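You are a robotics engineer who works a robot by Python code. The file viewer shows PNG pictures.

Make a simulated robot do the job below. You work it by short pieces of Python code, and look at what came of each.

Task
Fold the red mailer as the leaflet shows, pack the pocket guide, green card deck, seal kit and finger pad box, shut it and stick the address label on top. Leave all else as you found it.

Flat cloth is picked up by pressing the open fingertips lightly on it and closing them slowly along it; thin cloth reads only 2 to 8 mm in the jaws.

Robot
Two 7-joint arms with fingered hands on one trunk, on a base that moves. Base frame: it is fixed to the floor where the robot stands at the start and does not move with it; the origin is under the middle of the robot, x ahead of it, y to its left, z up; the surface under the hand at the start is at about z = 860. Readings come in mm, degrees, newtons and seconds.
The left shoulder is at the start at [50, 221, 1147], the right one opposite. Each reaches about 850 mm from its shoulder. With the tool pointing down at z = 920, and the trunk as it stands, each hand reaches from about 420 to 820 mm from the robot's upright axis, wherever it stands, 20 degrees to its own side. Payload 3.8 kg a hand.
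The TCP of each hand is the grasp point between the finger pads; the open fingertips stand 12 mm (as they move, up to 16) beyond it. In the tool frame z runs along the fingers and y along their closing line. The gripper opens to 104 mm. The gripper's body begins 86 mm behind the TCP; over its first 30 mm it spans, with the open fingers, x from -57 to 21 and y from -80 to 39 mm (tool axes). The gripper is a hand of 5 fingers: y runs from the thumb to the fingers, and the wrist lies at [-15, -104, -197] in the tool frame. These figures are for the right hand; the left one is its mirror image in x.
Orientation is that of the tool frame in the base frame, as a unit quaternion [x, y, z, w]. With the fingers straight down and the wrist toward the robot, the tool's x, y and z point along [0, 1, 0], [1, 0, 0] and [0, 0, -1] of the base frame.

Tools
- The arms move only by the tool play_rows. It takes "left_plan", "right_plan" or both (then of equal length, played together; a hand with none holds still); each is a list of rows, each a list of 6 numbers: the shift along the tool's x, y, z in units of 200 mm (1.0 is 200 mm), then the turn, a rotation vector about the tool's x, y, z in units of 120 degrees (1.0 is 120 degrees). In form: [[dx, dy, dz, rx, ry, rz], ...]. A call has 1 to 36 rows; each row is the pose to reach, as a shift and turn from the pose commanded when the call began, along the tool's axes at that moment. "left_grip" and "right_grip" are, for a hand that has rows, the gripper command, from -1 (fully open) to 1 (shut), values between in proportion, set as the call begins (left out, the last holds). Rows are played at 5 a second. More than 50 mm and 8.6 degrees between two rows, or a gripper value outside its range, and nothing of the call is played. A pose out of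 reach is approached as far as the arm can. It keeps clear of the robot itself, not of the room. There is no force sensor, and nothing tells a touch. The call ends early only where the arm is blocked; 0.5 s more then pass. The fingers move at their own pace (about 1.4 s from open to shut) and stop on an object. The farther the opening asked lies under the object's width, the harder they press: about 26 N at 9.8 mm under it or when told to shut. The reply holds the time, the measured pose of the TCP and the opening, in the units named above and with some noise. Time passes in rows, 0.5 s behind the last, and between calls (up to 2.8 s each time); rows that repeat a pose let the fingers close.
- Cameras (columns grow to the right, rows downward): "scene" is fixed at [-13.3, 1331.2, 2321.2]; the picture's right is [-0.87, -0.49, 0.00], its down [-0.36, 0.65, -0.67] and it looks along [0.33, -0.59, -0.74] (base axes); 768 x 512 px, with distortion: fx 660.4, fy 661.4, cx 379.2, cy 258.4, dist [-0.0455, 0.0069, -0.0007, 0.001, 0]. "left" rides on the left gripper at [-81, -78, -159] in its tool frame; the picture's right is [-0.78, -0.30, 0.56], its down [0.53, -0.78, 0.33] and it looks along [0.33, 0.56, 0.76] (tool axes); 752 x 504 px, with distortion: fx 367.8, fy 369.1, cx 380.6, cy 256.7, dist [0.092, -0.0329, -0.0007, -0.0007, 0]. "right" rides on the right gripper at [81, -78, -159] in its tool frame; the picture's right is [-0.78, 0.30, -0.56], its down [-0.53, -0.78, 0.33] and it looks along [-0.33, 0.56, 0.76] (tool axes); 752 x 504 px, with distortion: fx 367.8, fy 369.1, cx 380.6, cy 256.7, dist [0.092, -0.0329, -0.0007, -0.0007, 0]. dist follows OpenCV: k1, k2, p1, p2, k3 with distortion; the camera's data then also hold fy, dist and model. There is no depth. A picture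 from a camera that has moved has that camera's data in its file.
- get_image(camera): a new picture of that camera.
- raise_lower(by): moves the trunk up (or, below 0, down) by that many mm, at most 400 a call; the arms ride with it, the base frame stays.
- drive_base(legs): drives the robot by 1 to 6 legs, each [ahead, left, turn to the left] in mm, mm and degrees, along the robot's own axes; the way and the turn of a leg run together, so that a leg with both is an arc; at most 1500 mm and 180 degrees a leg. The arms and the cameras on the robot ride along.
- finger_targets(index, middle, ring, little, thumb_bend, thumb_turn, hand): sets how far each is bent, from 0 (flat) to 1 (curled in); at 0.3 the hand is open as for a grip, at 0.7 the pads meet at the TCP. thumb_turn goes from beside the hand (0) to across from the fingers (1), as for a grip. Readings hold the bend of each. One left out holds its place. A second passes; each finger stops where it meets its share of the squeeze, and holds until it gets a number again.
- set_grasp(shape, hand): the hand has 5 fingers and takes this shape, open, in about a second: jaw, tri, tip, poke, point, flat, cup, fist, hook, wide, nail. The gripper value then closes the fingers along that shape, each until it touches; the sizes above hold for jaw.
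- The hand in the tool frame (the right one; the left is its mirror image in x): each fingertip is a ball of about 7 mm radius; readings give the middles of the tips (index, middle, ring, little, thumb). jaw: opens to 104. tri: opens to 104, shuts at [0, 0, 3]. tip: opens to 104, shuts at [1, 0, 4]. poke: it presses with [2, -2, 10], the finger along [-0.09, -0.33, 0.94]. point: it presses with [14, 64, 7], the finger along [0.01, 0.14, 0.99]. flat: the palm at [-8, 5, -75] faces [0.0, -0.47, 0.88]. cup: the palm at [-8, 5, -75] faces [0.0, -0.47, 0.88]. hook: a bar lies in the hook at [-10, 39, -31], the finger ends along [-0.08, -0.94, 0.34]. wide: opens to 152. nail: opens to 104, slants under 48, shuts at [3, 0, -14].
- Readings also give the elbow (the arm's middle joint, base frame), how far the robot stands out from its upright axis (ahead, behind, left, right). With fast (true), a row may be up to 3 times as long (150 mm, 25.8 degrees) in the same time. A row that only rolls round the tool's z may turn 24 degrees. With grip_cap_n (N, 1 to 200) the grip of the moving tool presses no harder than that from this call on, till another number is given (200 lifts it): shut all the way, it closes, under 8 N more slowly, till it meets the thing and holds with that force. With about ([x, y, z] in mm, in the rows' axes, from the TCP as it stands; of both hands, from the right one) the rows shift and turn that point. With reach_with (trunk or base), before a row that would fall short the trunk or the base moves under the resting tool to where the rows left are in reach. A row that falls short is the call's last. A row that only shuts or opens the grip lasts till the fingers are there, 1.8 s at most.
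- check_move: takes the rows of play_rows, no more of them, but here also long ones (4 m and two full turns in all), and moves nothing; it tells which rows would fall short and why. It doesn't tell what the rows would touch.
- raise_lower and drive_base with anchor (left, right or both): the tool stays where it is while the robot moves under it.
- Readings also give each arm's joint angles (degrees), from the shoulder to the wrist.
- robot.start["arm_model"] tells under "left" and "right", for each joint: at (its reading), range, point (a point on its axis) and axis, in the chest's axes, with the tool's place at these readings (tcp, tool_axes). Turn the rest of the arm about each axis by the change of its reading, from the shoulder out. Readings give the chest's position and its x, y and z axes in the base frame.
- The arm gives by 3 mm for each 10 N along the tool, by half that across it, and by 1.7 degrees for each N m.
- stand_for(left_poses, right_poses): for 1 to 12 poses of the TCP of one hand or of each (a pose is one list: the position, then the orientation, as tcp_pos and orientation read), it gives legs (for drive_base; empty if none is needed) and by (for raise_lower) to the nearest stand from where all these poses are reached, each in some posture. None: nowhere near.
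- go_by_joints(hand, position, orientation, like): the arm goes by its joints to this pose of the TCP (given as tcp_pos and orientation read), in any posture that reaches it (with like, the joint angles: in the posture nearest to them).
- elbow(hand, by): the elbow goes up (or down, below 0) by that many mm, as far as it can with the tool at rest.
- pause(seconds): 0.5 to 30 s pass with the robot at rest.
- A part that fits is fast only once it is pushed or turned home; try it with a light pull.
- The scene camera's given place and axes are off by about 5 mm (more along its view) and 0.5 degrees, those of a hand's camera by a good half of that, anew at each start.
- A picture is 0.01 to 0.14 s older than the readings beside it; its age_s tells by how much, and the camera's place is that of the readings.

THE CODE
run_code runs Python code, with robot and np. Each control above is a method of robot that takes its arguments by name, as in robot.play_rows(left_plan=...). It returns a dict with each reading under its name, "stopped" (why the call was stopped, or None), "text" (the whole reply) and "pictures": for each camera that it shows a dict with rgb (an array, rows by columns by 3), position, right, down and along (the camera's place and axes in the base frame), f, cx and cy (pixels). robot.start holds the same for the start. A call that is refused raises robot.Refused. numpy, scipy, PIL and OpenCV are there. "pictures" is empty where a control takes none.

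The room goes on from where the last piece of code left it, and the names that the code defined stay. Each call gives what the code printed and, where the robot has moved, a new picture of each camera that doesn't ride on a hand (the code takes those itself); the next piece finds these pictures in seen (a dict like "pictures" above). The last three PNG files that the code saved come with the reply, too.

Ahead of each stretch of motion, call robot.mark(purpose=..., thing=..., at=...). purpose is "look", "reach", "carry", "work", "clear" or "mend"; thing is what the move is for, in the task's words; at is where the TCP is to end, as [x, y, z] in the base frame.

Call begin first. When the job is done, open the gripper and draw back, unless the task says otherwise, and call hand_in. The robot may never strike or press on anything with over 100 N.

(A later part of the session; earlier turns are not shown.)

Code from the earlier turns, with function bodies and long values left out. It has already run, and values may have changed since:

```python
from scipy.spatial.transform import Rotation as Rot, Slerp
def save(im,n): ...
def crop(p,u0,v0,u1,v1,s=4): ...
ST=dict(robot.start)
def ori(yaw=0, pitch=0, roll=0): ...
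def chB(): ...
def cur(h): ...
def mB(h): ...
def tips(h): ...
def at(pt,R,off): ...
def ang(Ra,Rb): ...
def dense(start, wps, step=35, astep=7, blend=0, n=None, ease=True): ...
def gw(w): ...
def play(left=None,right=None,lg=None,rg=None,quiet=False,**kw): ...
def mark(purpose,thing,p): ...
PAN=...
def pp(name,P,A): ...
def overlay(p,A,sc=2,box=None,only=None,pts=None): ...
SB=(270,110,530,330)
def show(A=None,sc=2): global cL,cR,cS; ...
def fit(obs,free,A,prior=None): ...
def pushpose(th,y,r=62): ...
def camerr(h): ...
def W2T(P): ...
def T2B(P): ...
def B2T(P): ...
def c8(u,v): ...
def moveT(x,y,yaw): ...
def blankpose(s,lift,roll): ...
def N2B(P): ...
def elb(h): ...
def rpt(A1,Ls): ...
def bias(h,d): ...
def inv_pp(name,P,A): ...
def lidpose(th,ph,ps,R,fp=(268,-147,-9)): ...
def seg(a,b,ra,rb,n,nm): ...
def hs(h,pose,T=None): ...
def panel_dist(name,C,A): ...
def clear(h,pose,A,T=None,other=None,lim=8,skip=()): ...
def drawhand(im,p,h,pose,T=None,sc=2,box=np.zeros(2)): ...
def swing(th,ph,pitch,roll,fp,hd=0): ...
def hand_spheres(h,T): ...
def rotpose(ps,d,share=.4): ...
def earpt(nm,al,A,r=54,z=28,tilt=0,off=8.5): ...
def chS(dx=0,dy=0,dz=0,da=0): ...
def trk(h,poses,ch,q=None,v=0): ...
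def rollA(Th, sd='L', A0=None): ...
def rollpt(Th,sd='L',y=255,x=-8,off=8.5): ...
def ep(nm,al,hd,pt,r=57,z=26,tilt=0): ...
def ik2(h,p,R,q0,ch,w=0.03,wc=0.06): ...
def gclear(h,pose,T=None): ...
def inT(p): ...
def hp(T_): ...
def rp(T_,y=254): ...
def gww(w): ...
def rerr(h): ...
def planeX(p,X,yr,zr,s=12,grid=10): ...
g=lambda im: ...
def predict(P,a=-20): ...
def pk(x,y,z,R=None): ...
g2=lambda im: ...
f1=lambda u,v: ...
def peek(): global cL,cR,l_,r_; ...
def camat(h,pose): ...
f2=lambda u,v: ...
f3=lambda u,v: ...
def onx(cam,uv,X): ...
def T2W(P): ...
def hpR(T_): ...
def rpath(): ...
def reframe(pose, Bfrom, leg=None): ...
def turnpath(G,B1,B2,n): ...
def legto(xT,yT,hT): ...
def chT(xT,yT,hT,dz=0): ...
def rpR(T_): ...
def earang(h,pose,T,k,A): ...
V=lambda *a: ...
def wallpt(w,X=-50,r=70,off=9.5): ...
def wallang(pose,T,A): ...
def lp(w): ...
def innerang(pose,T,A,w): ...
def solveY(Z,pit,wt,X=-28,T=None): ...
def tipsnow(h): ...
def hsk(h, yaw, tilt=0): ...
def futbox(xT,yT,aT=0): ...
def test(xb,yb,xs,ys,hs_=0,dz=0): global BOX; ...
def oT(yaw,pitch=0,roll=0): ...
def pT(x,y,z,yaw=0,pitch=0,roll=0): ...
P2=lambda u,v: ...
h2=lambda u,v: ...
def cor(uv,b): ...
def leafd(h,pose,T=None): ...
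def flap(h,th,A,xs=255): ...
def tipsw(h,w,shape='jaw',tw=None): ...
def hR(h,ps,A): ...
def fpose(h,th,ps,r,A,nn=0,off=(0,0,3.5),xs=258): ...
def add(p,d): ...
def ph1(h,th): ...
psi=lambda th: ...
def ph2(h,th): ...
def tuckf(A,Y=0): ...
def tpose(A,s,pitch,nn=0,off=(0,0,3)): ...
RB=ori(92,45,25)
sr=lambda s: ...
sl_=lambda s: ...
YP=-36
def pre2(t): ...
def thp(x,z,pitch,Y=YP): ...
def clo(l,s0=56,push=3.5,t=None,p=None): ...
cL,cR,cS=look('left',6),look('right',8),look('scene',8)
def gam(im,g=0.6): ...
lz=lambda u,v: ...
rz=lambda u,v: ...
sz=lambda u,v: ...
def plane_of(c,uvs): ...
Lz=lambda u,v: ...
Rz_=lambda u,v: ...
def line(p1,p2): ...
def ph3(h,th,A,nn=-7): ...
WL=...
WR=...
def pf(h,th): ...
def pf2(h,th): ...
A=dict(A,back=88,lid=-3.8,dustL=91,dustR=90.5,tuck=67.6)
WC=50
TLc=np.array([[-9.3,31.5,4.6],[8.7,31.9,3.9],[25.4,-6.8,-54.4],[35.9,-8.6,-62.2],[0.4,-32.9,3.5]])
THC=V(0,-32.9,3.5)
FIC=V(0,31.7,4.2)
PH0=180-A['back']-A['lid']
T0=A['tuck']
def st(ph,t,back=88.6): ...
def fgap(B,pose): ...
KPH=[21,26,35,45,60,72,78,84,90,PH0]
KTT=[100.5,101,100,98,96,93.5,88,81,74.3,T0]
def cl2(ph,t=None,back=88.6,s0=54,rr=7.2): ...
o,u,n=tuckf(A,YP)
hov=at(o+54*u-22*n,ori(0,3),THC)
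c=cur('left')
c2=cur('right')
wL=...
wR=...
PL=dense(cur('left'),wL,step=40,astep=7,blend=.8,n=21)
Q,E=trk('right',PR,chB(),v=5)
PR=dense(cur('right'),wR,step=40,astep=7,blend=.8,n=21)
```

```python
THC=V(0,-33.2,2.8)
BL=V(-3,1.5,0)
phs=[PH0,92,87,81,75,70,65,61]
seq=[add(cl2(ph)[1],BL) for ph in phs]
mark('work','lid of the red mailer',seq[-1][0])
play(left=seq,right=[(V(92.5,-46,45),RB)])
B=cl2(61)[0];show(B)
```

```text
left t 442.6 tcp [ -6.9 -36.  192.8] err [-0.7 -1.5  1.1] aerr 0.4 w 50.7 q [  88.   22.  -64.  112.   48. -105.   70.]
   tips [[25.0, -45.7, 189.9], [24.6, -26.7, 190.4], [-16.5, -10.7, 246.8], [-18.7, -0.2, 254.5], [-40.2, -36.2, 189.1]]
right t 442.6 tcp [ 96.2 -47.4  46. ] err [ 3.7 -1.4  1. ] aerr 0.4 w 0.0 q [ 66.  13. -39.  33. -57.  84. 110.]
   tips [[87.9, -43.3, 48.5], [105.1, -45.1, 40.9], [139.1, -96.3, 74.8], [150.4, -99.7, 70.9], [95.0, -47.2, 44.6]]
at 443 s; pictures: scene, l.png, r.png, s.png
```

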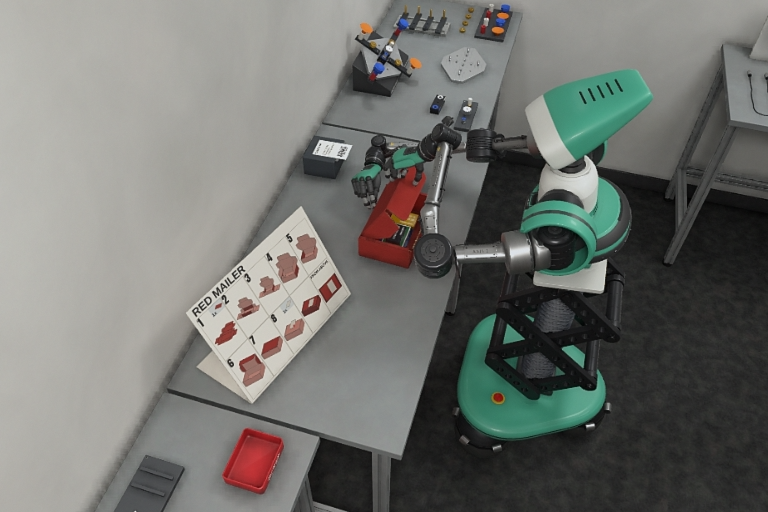

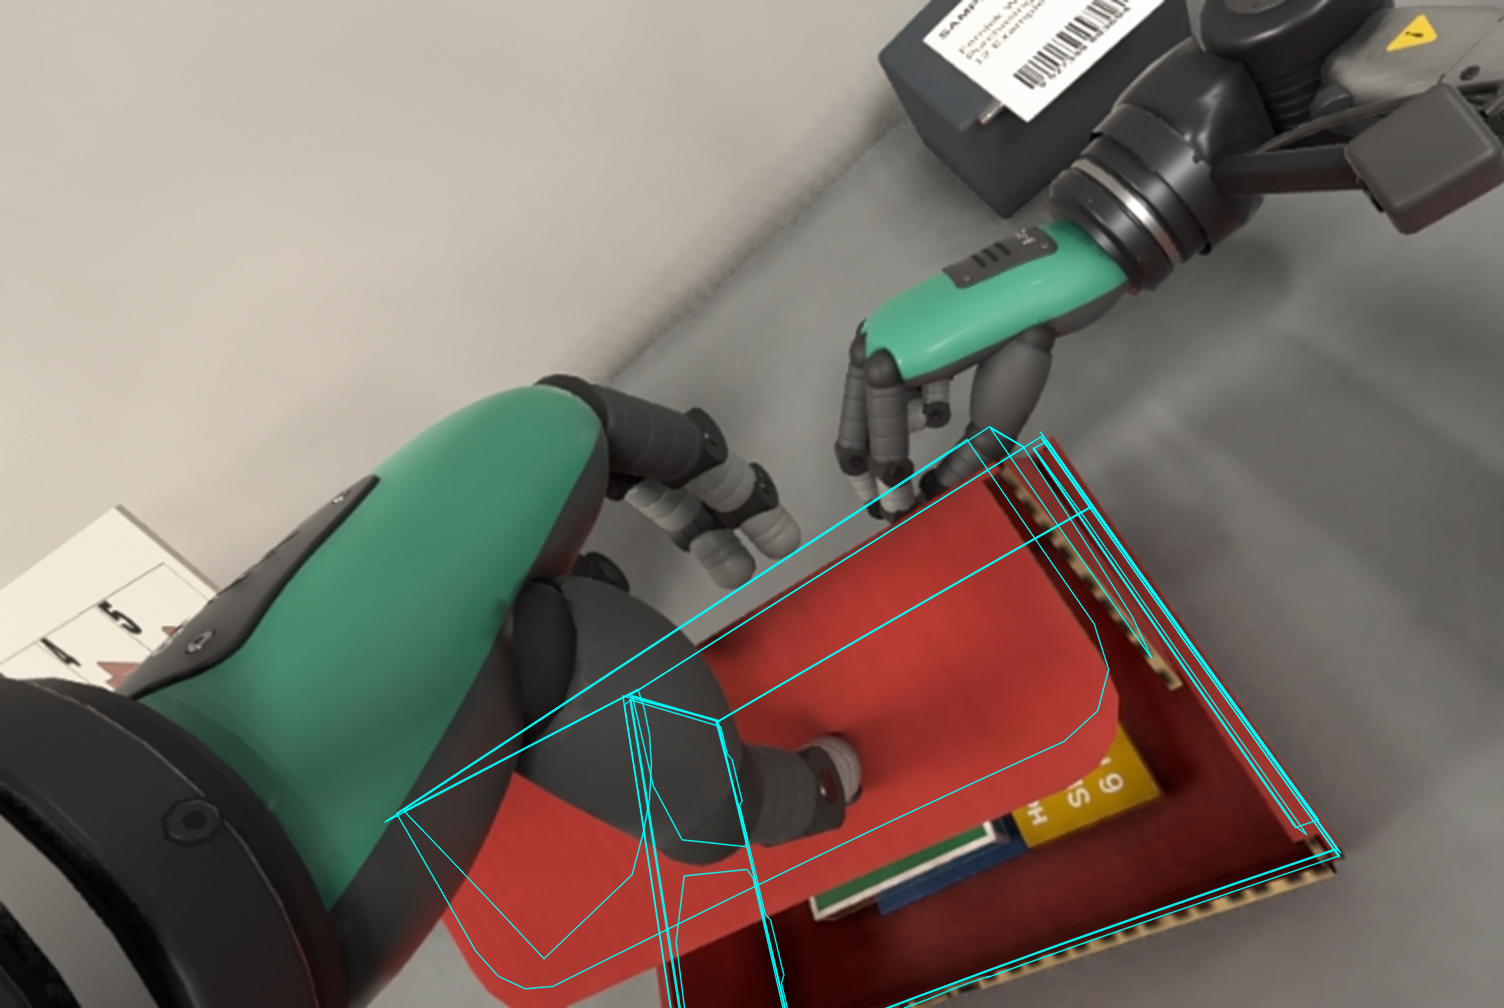

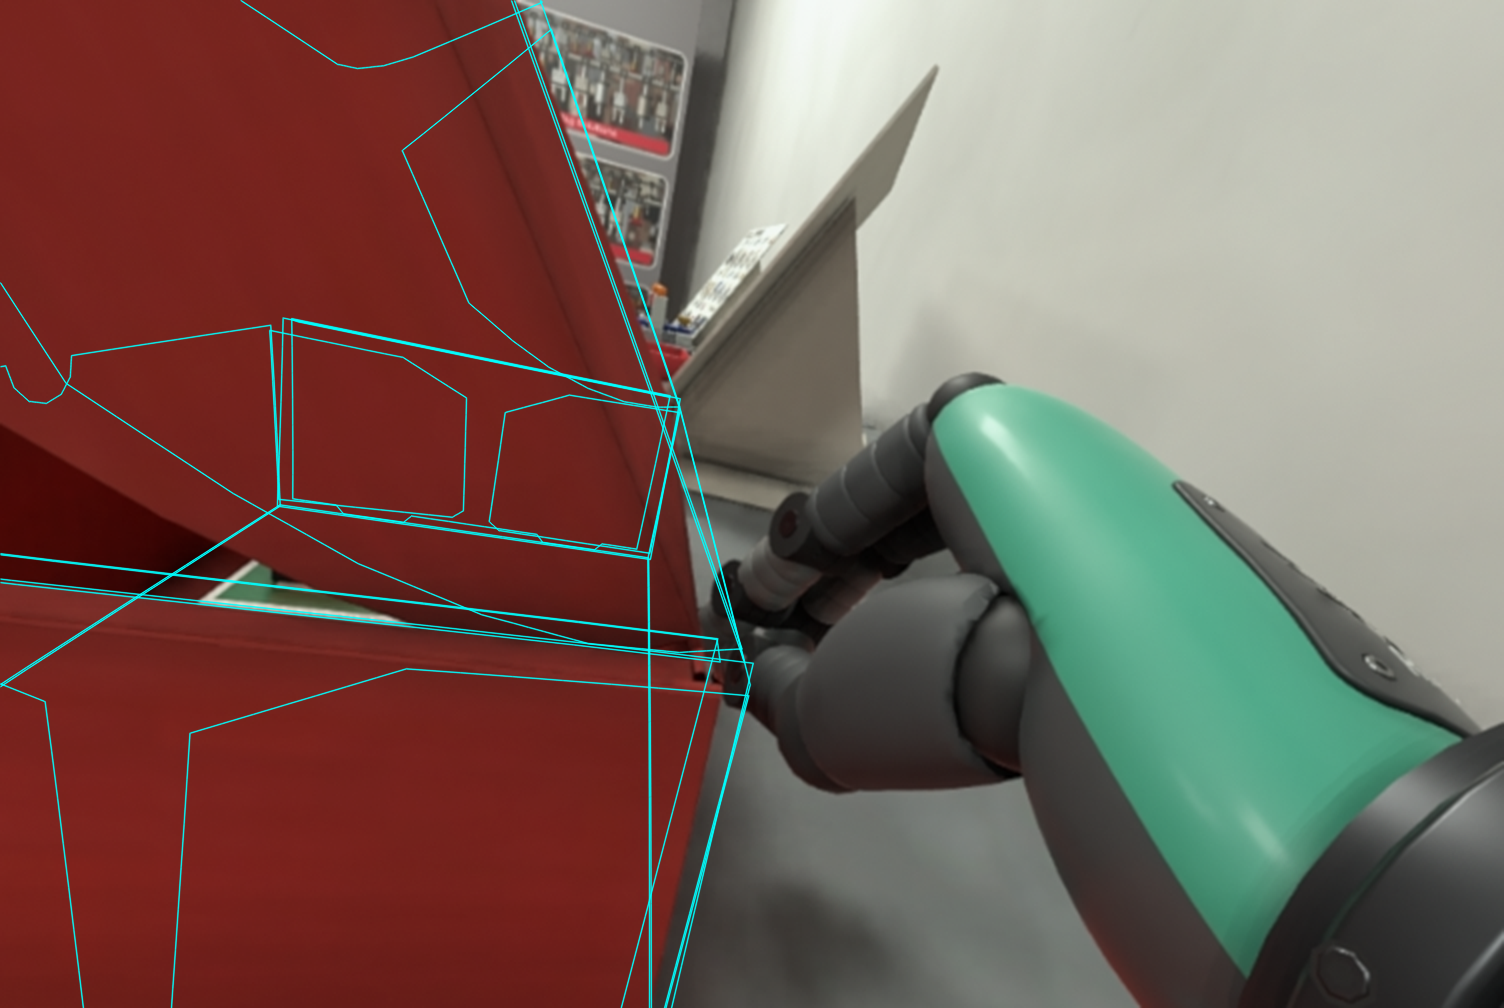

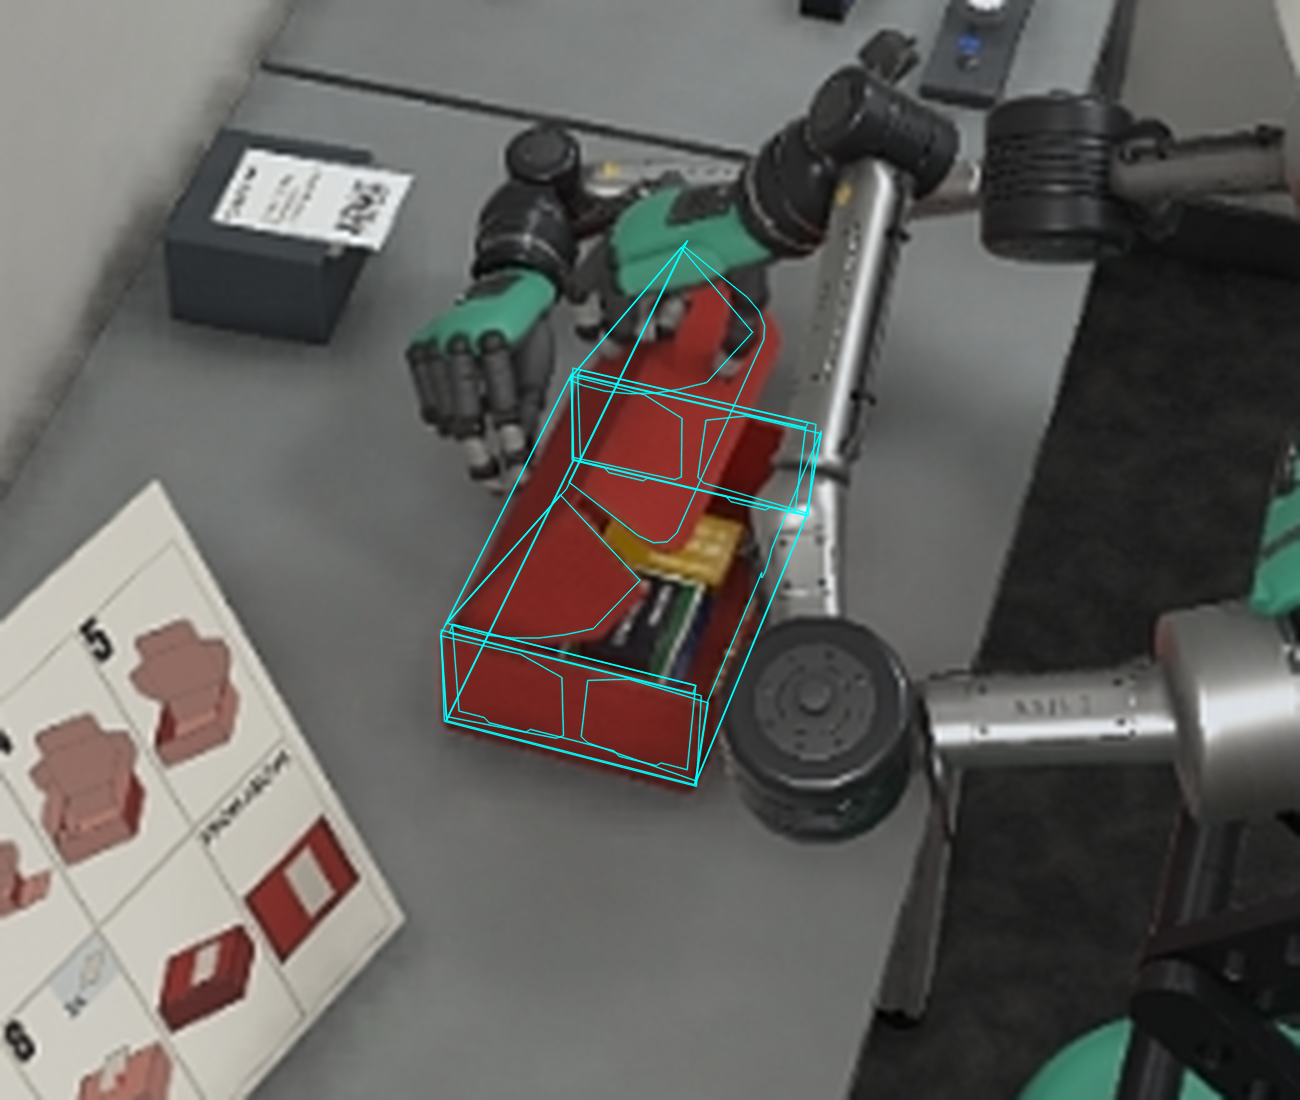

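```python
obs=[('l','tuck',(303,-105),(985,478)),('l','tuck',[(303,105),(303,-105)],(720,630)),('l','tuck',[(372,85),(372,-85)],(900,856)),('l','tuck',[(372,85),(372,-85)],(680,955)),
('l','dustR',(273,-176.5),(1178,688)),
('r','dustR',[(218,-176.5),(200,-166.5)],(20,436)),('r','lid',[(151.5,-110.5),(303,-110.5)],(437,5)),('r','lid',[(151.5,-110.5),(303,-110.5)],(640,480)),('r','lid',[(151.5,110.5),(303,110.5)],(528,5)),('r','lid',[(151.5,110.5),(303,110.5)],(650,335)),
('s','tuck',[(372,85),(372,-85)],(740,440)),('s','dustL',(273,176.5),(648,591)),('s','lid',(303,110.5),(577,497))]
B=fit(obs,['back','lid','tuck'],cl2(57)[0])
print('open',180-B['back']-B['lid'])
B2=fit(obs,['back','lid','tuck','dx','dz','dustR'],cl2(57)[0]);print('open',180-B2['back']-B2['lid'])
for BB in (B,B2):
    o,u,n=tuckf(BB,YP);d=tips('left')[4]-o;print('thumb s,n',d@u,d@n,'gap',fgap(BB,mB('left')))
save(overlay(cL,B,2),'l');save(overlay(cR,B,2),'r');save(overlay(cS,B,5,SB),'s')
```

```text
{'back': 92.6, 'lid': 28.3, 'tuck': 98.1} res [ 2.1 -1.7 -5.3  0.3 -0.6 -2.3  0.8  8.  -1.5  0.1  5.3  4.3  1.2  0.9 -0.6  1.1 -0.2]
open 59.109315648489684
{'back': 89.2, 'lid': 31.5, 'tuck': 95.8, 'dx': -2.8, 'dz': -2.7, 'dustR': 89.0} res [ 2.6 -2.2 -5.2  0.3 -0.6  0.1 -2.9  1.3 -1.4  0.7  5.2  4.5  1.2  0.2 -0.   0.4  0.4]
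open 59.248661770530234
thumb s,n 38.48824551805431 -10.479662508591153 gap (np.float64(16.849422567399035), np.float64(27.55203916886247))
thumb s,n 38.64694693383986 -12.399978177954724 gap (np.float64(16.801354910670927), np.float64(23.973708213469003))
at 443 s; pictures: l.png, r.png, s.png
```

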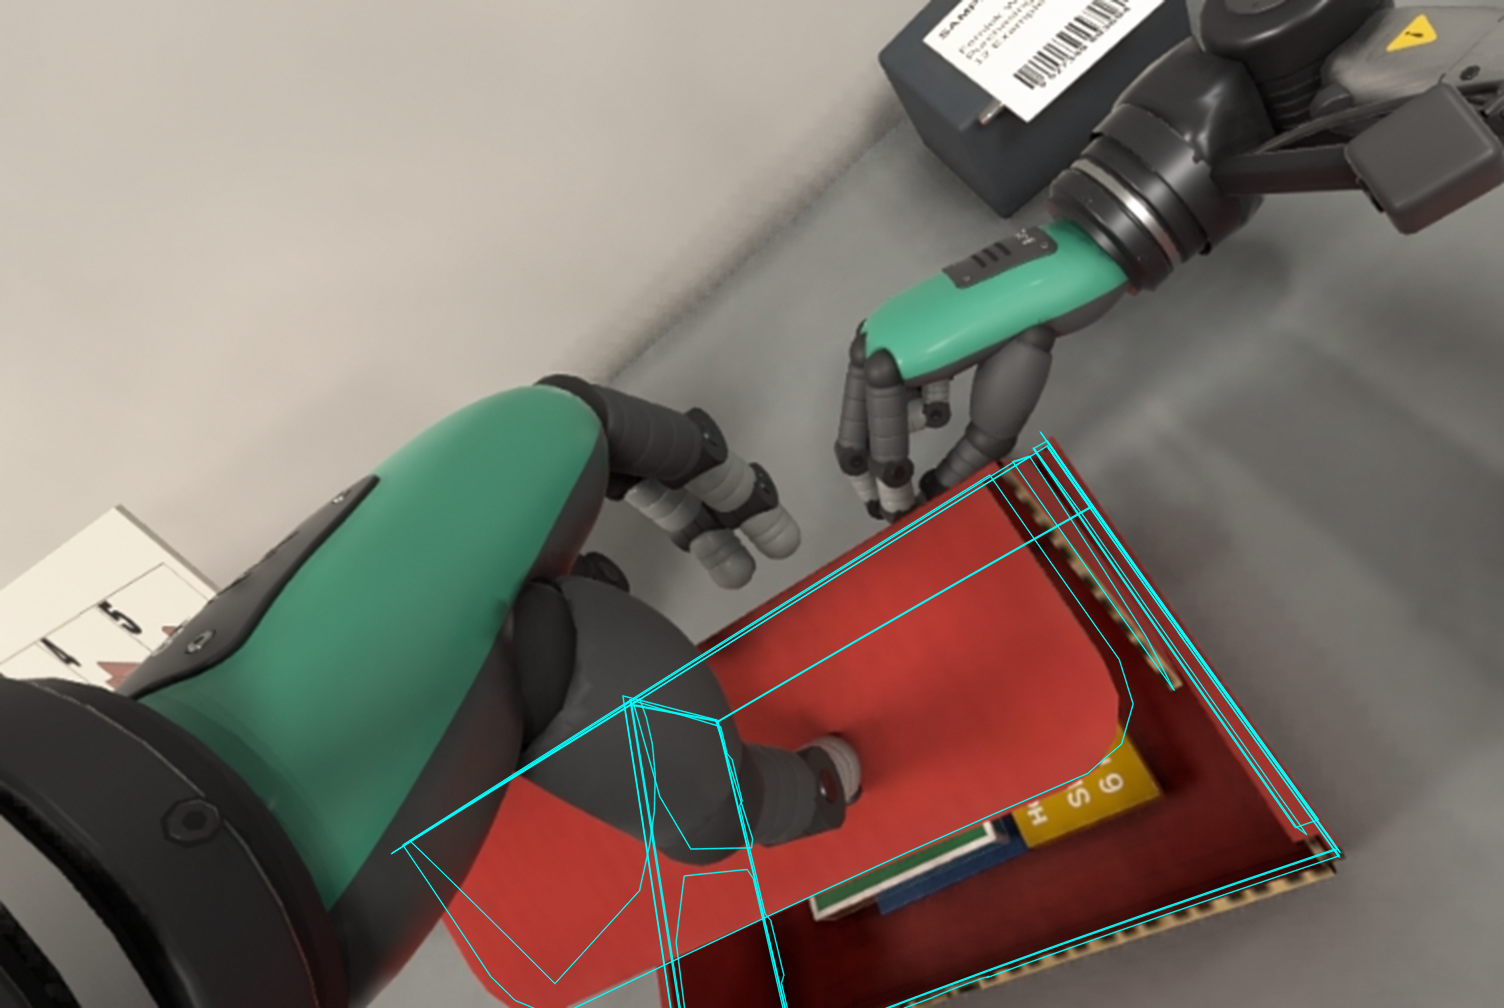

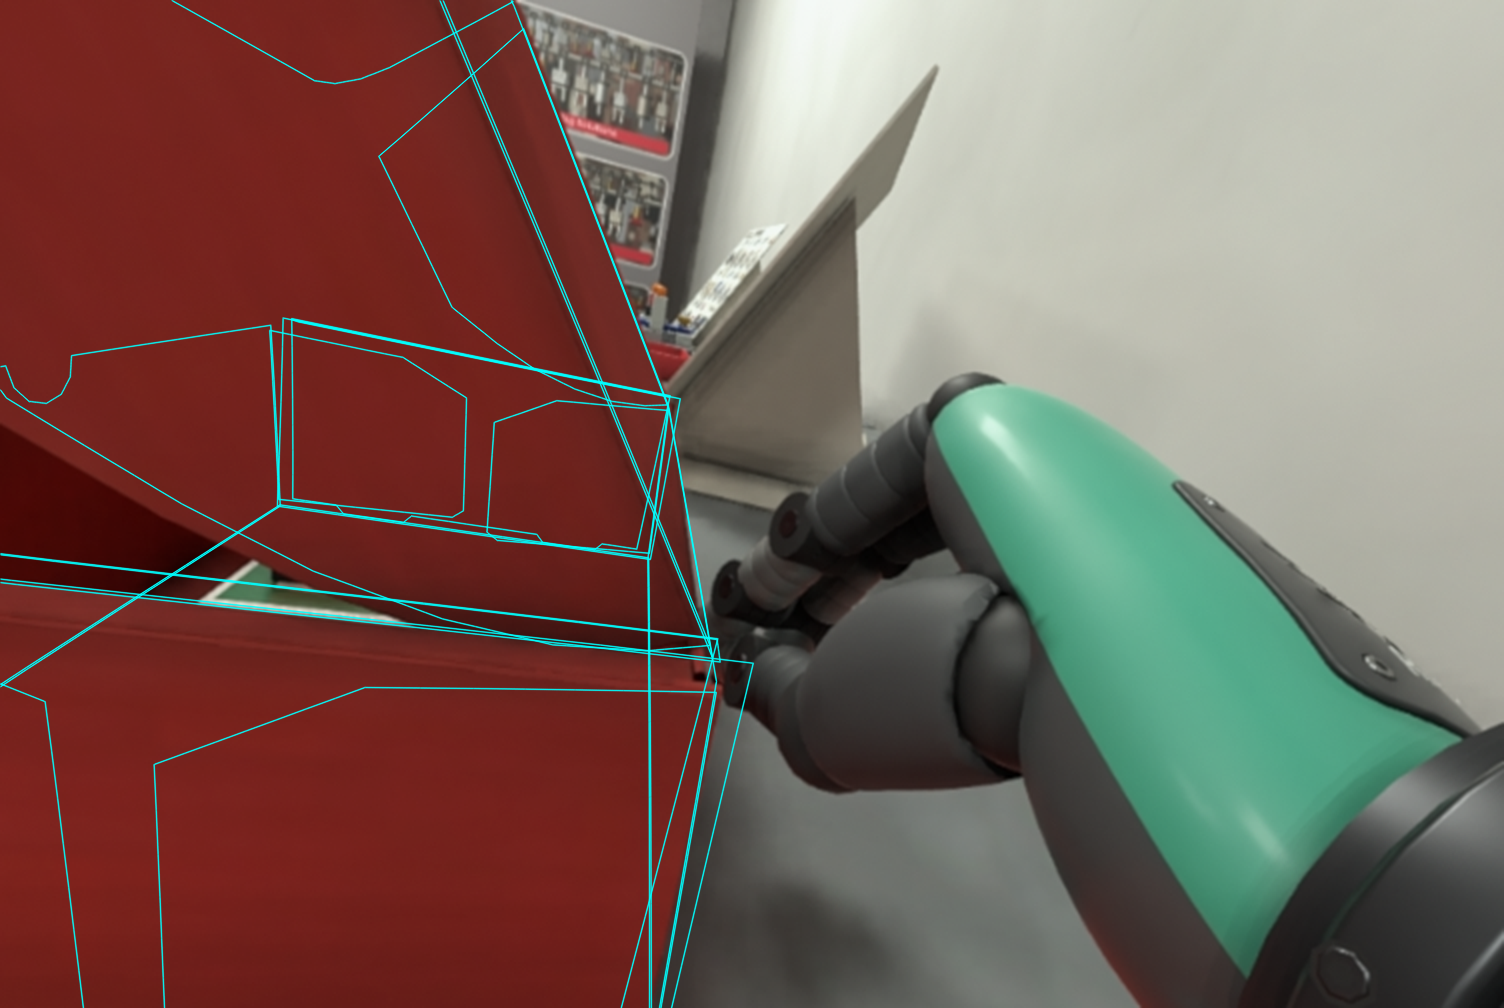

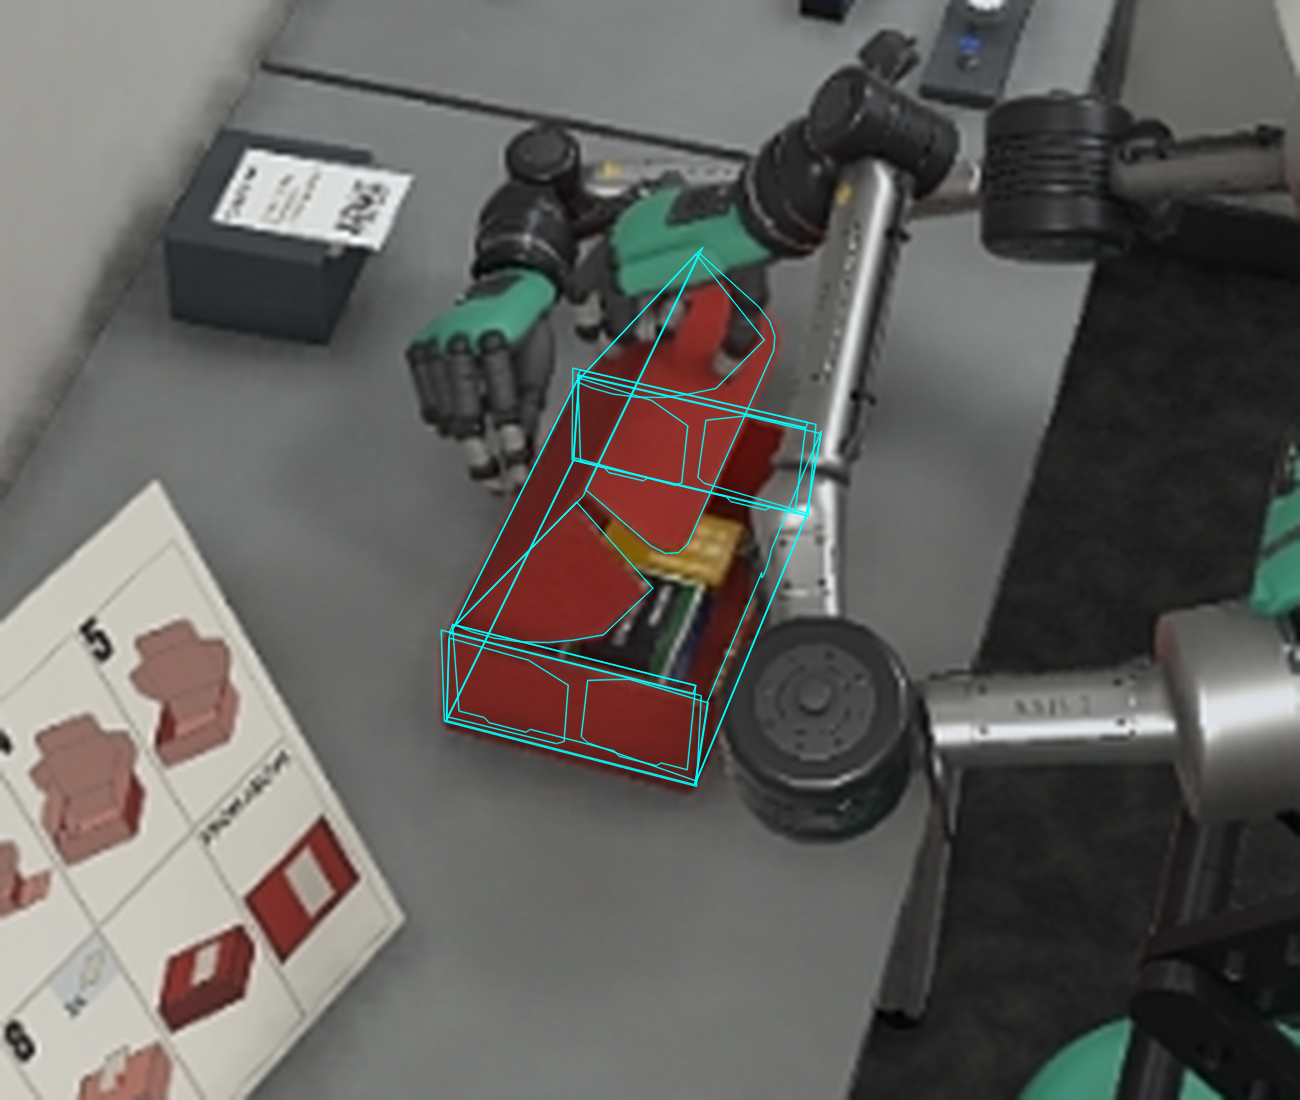

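```python
KPH=[15,21,26,31,35,45,59,72,78,84,90,PH0];KTT=[98,101.5,103,102.5,101.5,99,97,93.5,88,81,74.3,T0]
c3=lambda ph,t=None:cl2(ph,t,back=91.5,s0=46.5,rr=8.3)
for ph in [59,54,48,42,36,31,26,21,18]:
    B,P,s,p,t=c3(ph);tip=pp('tuck',[372,YP,.7],B)
    print(round(ph),'t',round(t),'s %.0f p %.0f'%(s,p),P[0].round(1),'gap,a',np.round(fgap(B,P)),'tip',tip.round()[[0,2]],clear('left',P,B,TLc,lim=6))
print(cur('left')[0],mB('left')[0])
```

```text
59 t 97 s 38 p 3 [ -4.8 -36.  192.5] gap,a [18. 28.] tip [-57. 163.] {'thumbT>tuck-': -2}
54 t 98 s 38 p 3 [-13.5 -36.  182.2] gap,a [15. 33.] tip [-63. 150.] {'indexT>lid-': 6, 'thumbT>tuck-': -2}
48 t 99 s 37 p 3 [-22.6 -36.  169.1] gap,a [12. 39.] tip [-70. 134.] {'indexT>lid-': 2, 'middleT>lid-': 3, 'thumbM>tuck-': 6, 'thumbT>tuck-': -2}
42 t 100 s 36 p 4 [-30.3 -36.  155.3] gap,a [ 8. 44.] tip [-74. 118.] {'indexT>lid-': -1, 'middleT>lid-': 0, 'thumbM>tuck-': 4, 'thumbT>tuck-': -2}
36 t 101 s 36 p 9 [-37.2 -36.  143.3] gap,a [ 8. 45.] tip [-76. 102.] {'indexT>lid-': -1, 'middleT>lid-': 0, 'thumbM>tuck-': 4, 'thumbT>tuck-': -2}
31 t 102 s 36 p 14 [-42.  -36.  132.8] gap,a [ 8. 46.] tip [-76.  88.] {'indexT>lid-': -1, 'middleT>lid-': 0, 'thumbM>tuck-': 3, 'thumbT>tuck-': -2}
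26 t 103 s 36 p 19 [-46.2 -36.  122.2] gap,a [ 8. 47.] tip [-76.  74.] {'indexT>lid-': -1, 'middleT>lid-': -1, 'thumbM>tuck-': 3, 'thumbT>tuck-': -2}
21 t 102 s 36 p 24 [-50.8 -36.  111.7] gap,a [ 8. 46.] tip [-77.  61.] {'indexT>lid-': -1, 'middleT>lid-': -1, 'thumbM>tuck-': 4, 'thumbT>tuck-': -2}
18 t 100 s 36 p 28 [-53.8 -36.  105.3] gap,a [ 8. 44.] tip [-78.  54.] {'thumbT>front+': 3, 'indexT>lid-': -1, 'middleT>lid-': 0, 'thumbM>tuck-': 4, 'thumbT>tuck-': -2}
[ -6.27 -34.5  191.71] [ -6.92 -35.98 192.8 ]
at 443 s; pictures: none, as the robot has not moved
```

```python
BL=V(-1,1.5,-0.8)
seq=[add(c3(ph)[1],BL) for ph in [56,51,46,41,36.5,33,31]]
mark('work','lid of the red mailer',seq[-1][0])
play(left=seq)
B=c3(31)[0];show(B)
```

```text
left t 444.5 tcp [-44.3 -37.8 133.5] err [-1.4 -3.3  1.5] aerr 0.1 w 51.8 q [  81.   28.  -74.  128.   30. -104.   81.]
   tips [[-11.2, -46.9, 138.1], [-10.6, -28.5, 138.1], [-64.3, -12.4, 184.6], [-68.0, -1.9, 191.7], [-76.9, -39.5, 124.0]]
at 445 s; pictures: scene, l.png, r.png, s.png
```

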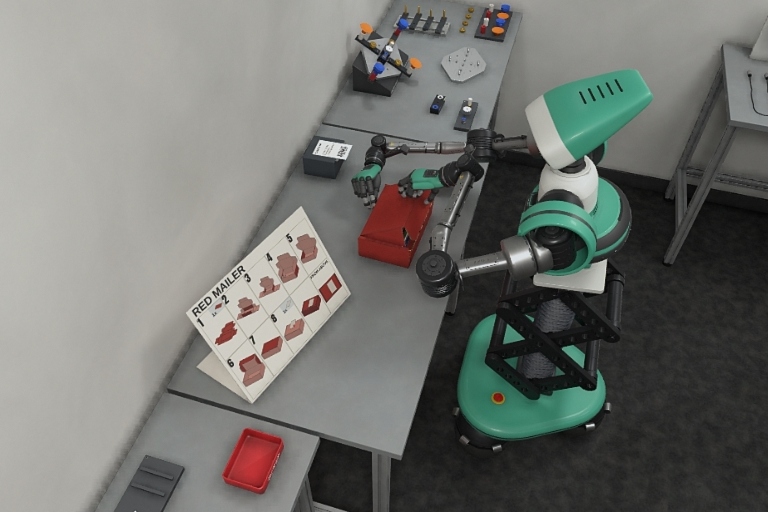

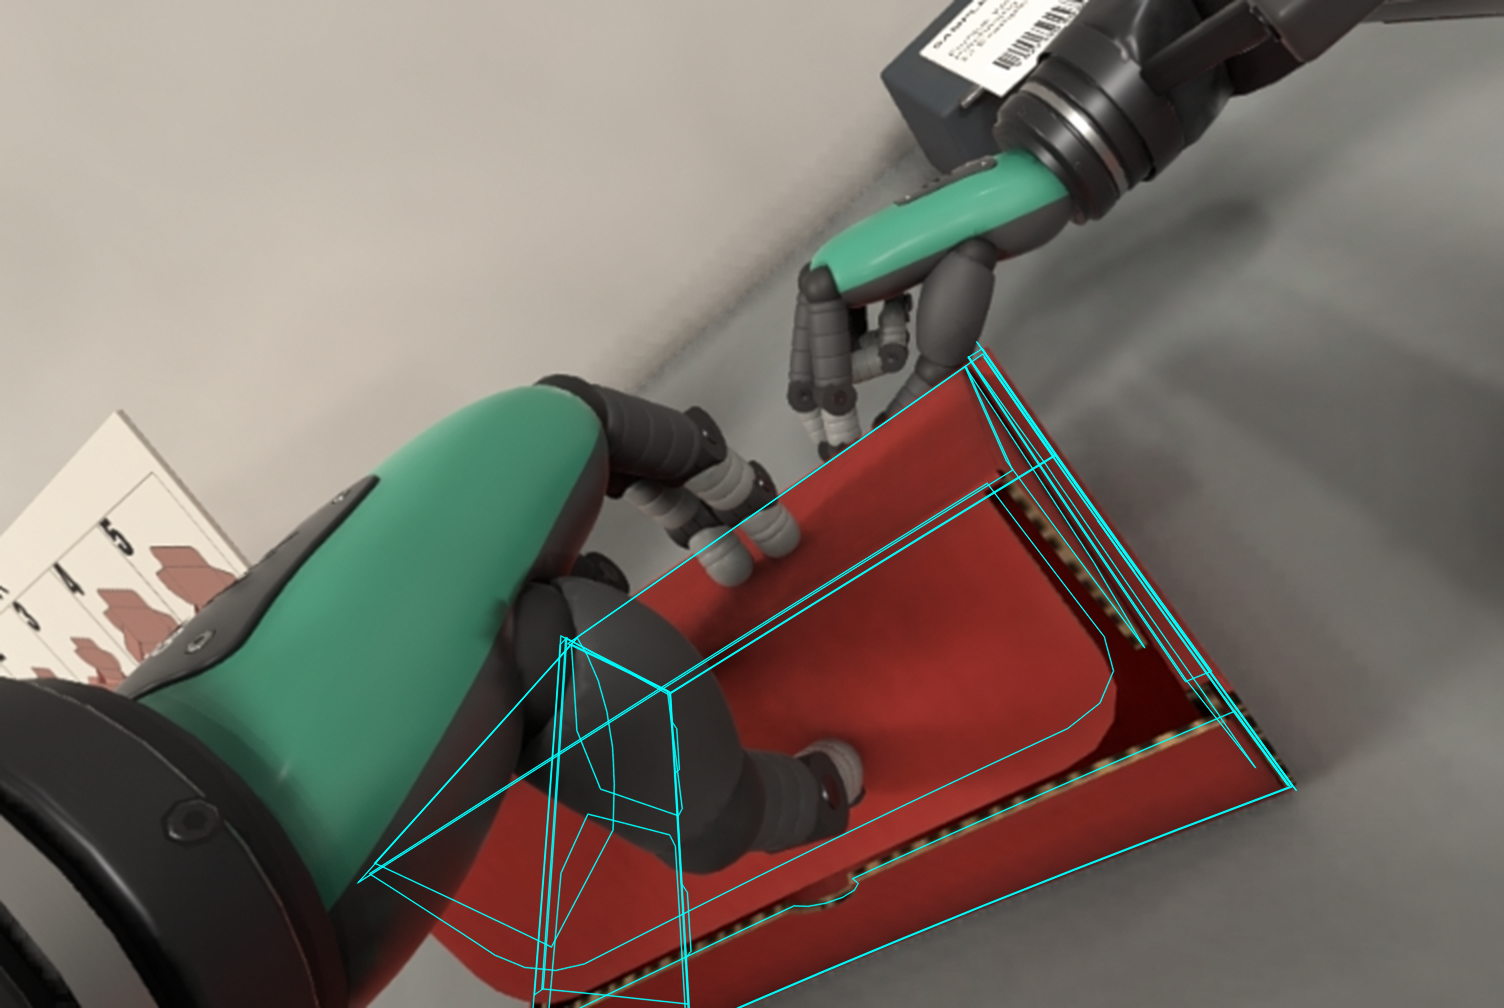

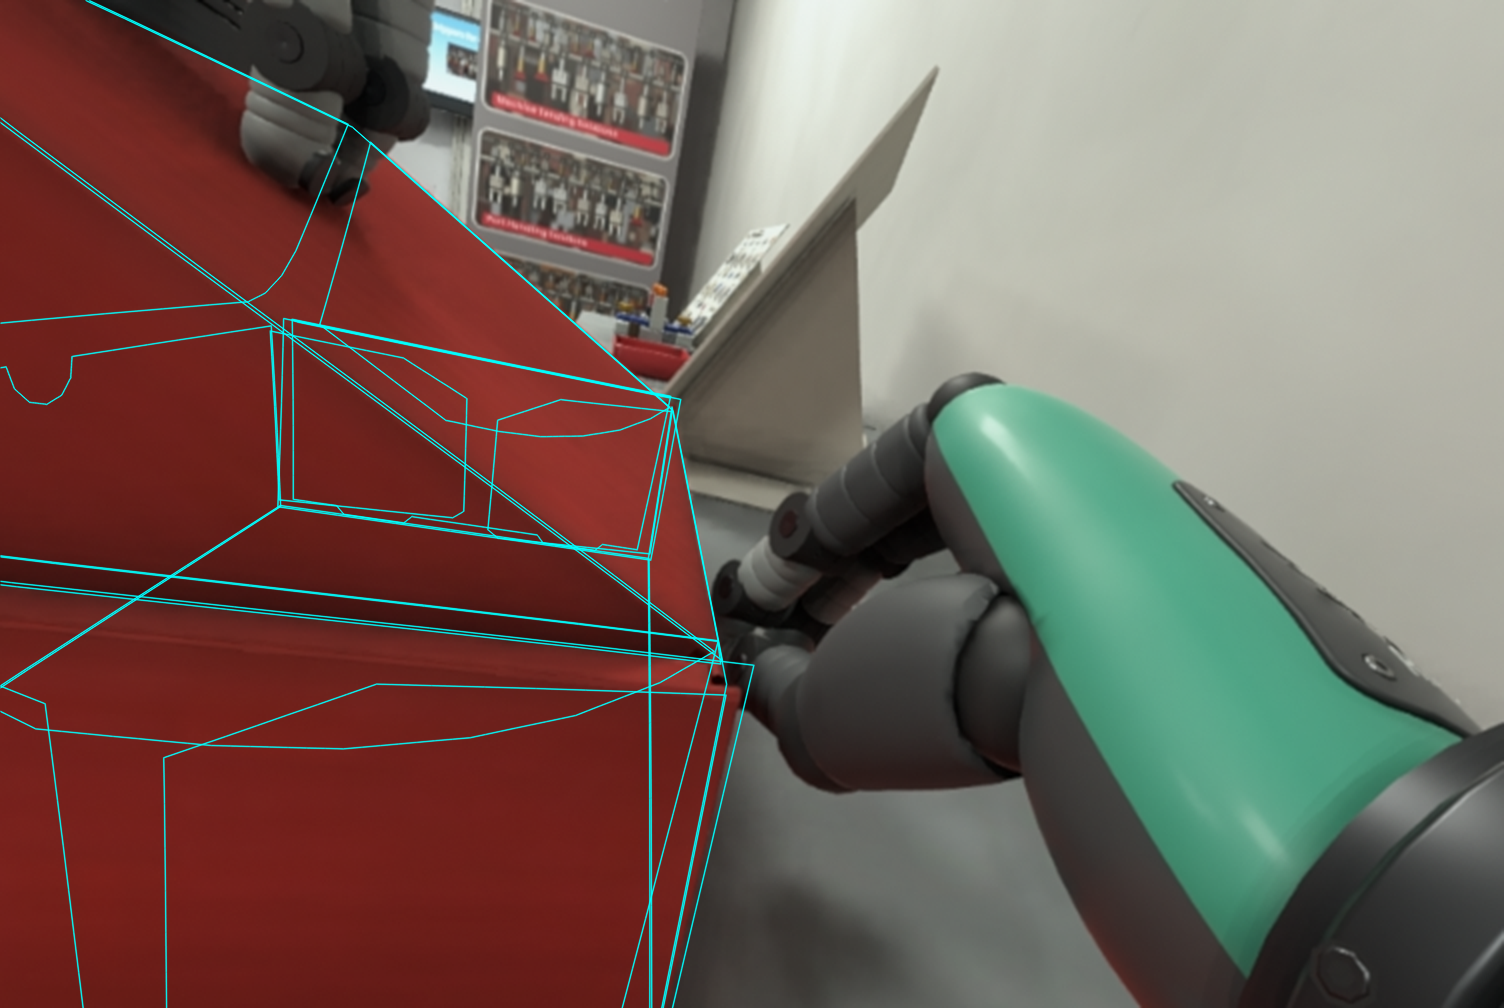

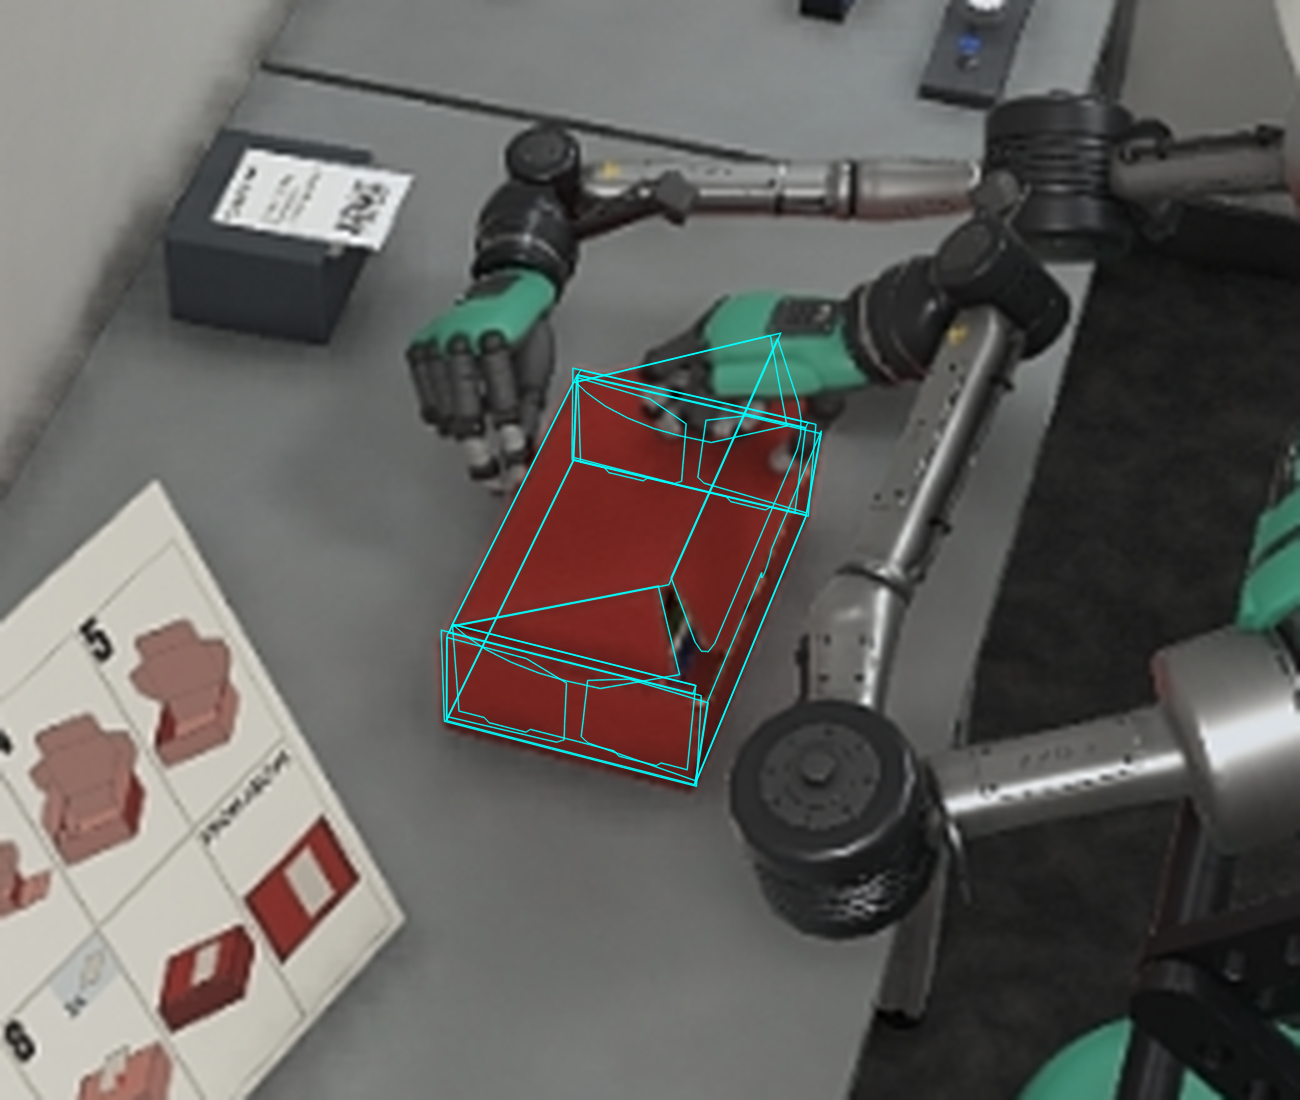

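```python
save(crop(cL['rgb'],(380,300,680,504),5),'z') if False else None
im=gam(cL['rgb']) if False else cL['rgb']
from PIL import Image
Image.fromarray(im).crop((200,300,680,504)).resize((1440,612),Image.LANCZOS).save('z.png')
obs=[('l','tuck',(303,-105),(985,490)),('l','tuck',[(303,105),(303,-105)],(720,662)),('l','tuck',[(372,85),(372,-85)],(1050,776)),('l','tuck',[(372,85),(372,-85)],(900,846)),
('l','dustR',(273,-176.5),(1141,648)),('l','lid',[(151.5,110.5),(151.5,-110.5)],(900,409)),
('r','lid',[(151.5,110.5),(303,110.5)],(520,268)),
('l','front',[(-151.5,110),(-151.5,-110)],(1100,768)),('l','front',[(-151.5,110),(-151.5,-110)],(700,945))]
B=fit(obs,['back','lid','tuck','front'],c3(31)[0])
print('open',180-B['back']-B['lid'],'tip',pp('tuck',[372,YP,.7],B),'wall',pp('front',[-151.5,YP,.7],B))
o,u,n=tuckf(B,YP);d=tips('left')[4]-o;print('thumb s,n',d@u,d@n,'gap',fgap(B,mB('left')),np.round(ST['left_fingertips'],1))
print(PAN['front'])
```

```text
{'back': 90.5, 'lid': 59.5, 'tuck': 93.0, 'front': 86.5} res [ 3.3 -0.6  1.9 -0.4  0.4  1.7 -0.5  0.1  3.3  0.7 -0.9]
open 30.013453057149142 tip [-85.68 -36.    89.52] wall [-82.02 -36.    75.06]
thumb s,n 34.269739904751454 -7.857000729851202 gap (np.float64(8.956863988103219), np.float64(43.046476493778)) [[ -9.1  33.2   3.7]
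 [  9.3  33.8   3.8]
 [ 25.4  -6.8 -54.4]
 [ 35.9  -8.6 -62.2]
 [ -1.6 -33.9   1.2]]
[(-77.5, -118), (-77.5, 118), (-152, 118), (np.float64(-152.0), np.float64(10.5)), (np.float64(-146.75), np.float64(9.093266739736606)), (np.float64(-142.9067332602634), np.float64(5.250000000000001)), (np.float64(-141.5), np.float64(6.429395695523604e-16)), (np.float64(-142.9067332602634), np.float64(-5.249999999999997)), (np.float64(-146.75), np.float64(-9.093266739736604)), (np.float64(-152.0), np.float64(-10.5)), (-152, -118)]
at 445 s; pictures: z.png
```

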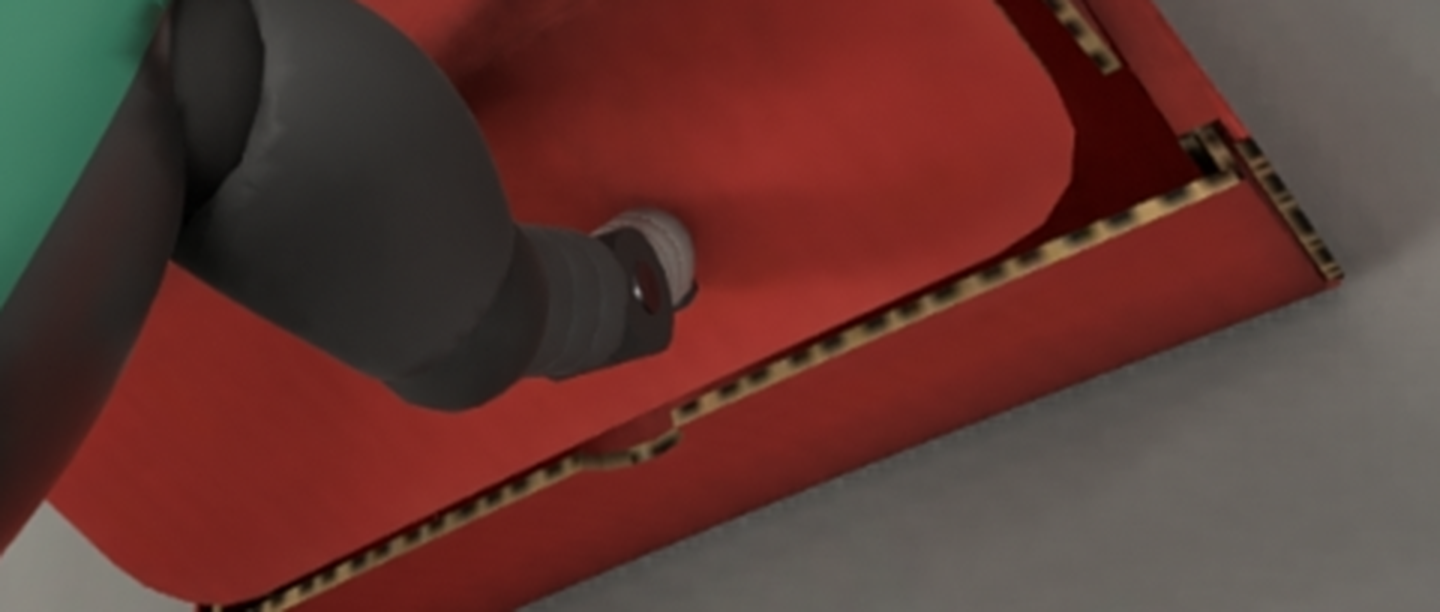

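```python
THC=V(0,-34.2,1.2);FIC=V(0,33.5,3.8)
def c4(ph,tipx,back=89.5,s=34.5,rr=7.9,rf=8.5):
    ts=np.arange(80,115,.1);t=ts[np.argmin([abs(pp('tuck',[372,YP,.7],st(ph,x,back))[0]-tipx) for x in ts])]
    B=st(ph,t,back);o,u,n=tuckf(B,YP)
    ps=np.arange(0,60,.1);g=np.array([fgap(B,at(o+s*u-rr*n,ori(0,p),THC))[0]-rf for p in ps]);p=ps[np.argmax(g>0)]
    return B,at(o+s*u-rr*n,ori(0,p),THC),p,t
print(c4(30,-85.7,90.5)[1][0],c4(30,-85.7,90.5)[2:],mB('left')[0],cur('left')[0])
for ph in [29,27.5,26,22,18,16]:
    B,P,p,t=c4(ph,-75.5);print(ph,'t %.0f p %.0f'%(t,p),P[0].round(1),pp('tuck',[372,YP,.7],B).round(),(P[0]+P[1]@THC).round(),(P[0]+P[1]@FIC).round())
BL=V(1,3,-1.3)
seq=[add(c4(29,-80)[1],BL),add(c4(27.5,-75.5)[1],BL)]
mark('work','lid of the red mailer',seq[-1][0])
play(left=seq)
B=c4(27.5,-75.5)[0];show(B)
Image.fromarray(cL['rgb']).crop((200,300,680,504)).resize((1440,612),Image.LANCZOS).save('r.png')
```

```text
[-43.85 -36.   132.08] (np.float64(12.0), np.float64(92.99999999999926)) [-44.32 -37.81 133.5 ] [-42.97 -34.5  132.02]
29 t 101 p 14 [-39.5 -36.  127.4] [-75. -36.  83.] [-72. -36. 118.] [ -6. -36. 132.]
27.5 t 101 p 15 [-40.7 -36.  124.3] [-75. -36.  79.] [-73. -36. 114.] [ -7. -36. 129.]
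26 t 101 p 17 [-42.  -36.  121.2] [-76. -36.  75.] [-74. -36. 110.] [ -9. -36. 127.]
22 t 101 p 21 [-45.1 -36.  112.7] [-75. -36.  64.] [-77. -36. 100.] [-12. -36. 121.]
18 t 100 p 25 [-48.  -36.  104.3] [-76. -36.  54.] [-79. -36.  89.] [-16. -36. 115.]
16 t 99 p 27 [-49.3 -36.  100. ] [-76. -36.  48.] [-79. -36.  84.] [-18. -36. 112.]
left t 445.5 tcp [-41.6 -37.3 126. ] err [-1.8 -4.3  3. ] aerr 0.2 w 50.4 q [  80.   28.  -75.  128.   28. -102.   81.]
   tips [[-11.0, -45.4, 129.8], [-9.6, -27.6, 131.1], [-64.1, -12.1, 182.9], [-66.1, -1.3, 187.5], [-74.9, -37.5, 114.1]]
at 445 s; pictures: scene, l.png, s.png, r.png
```

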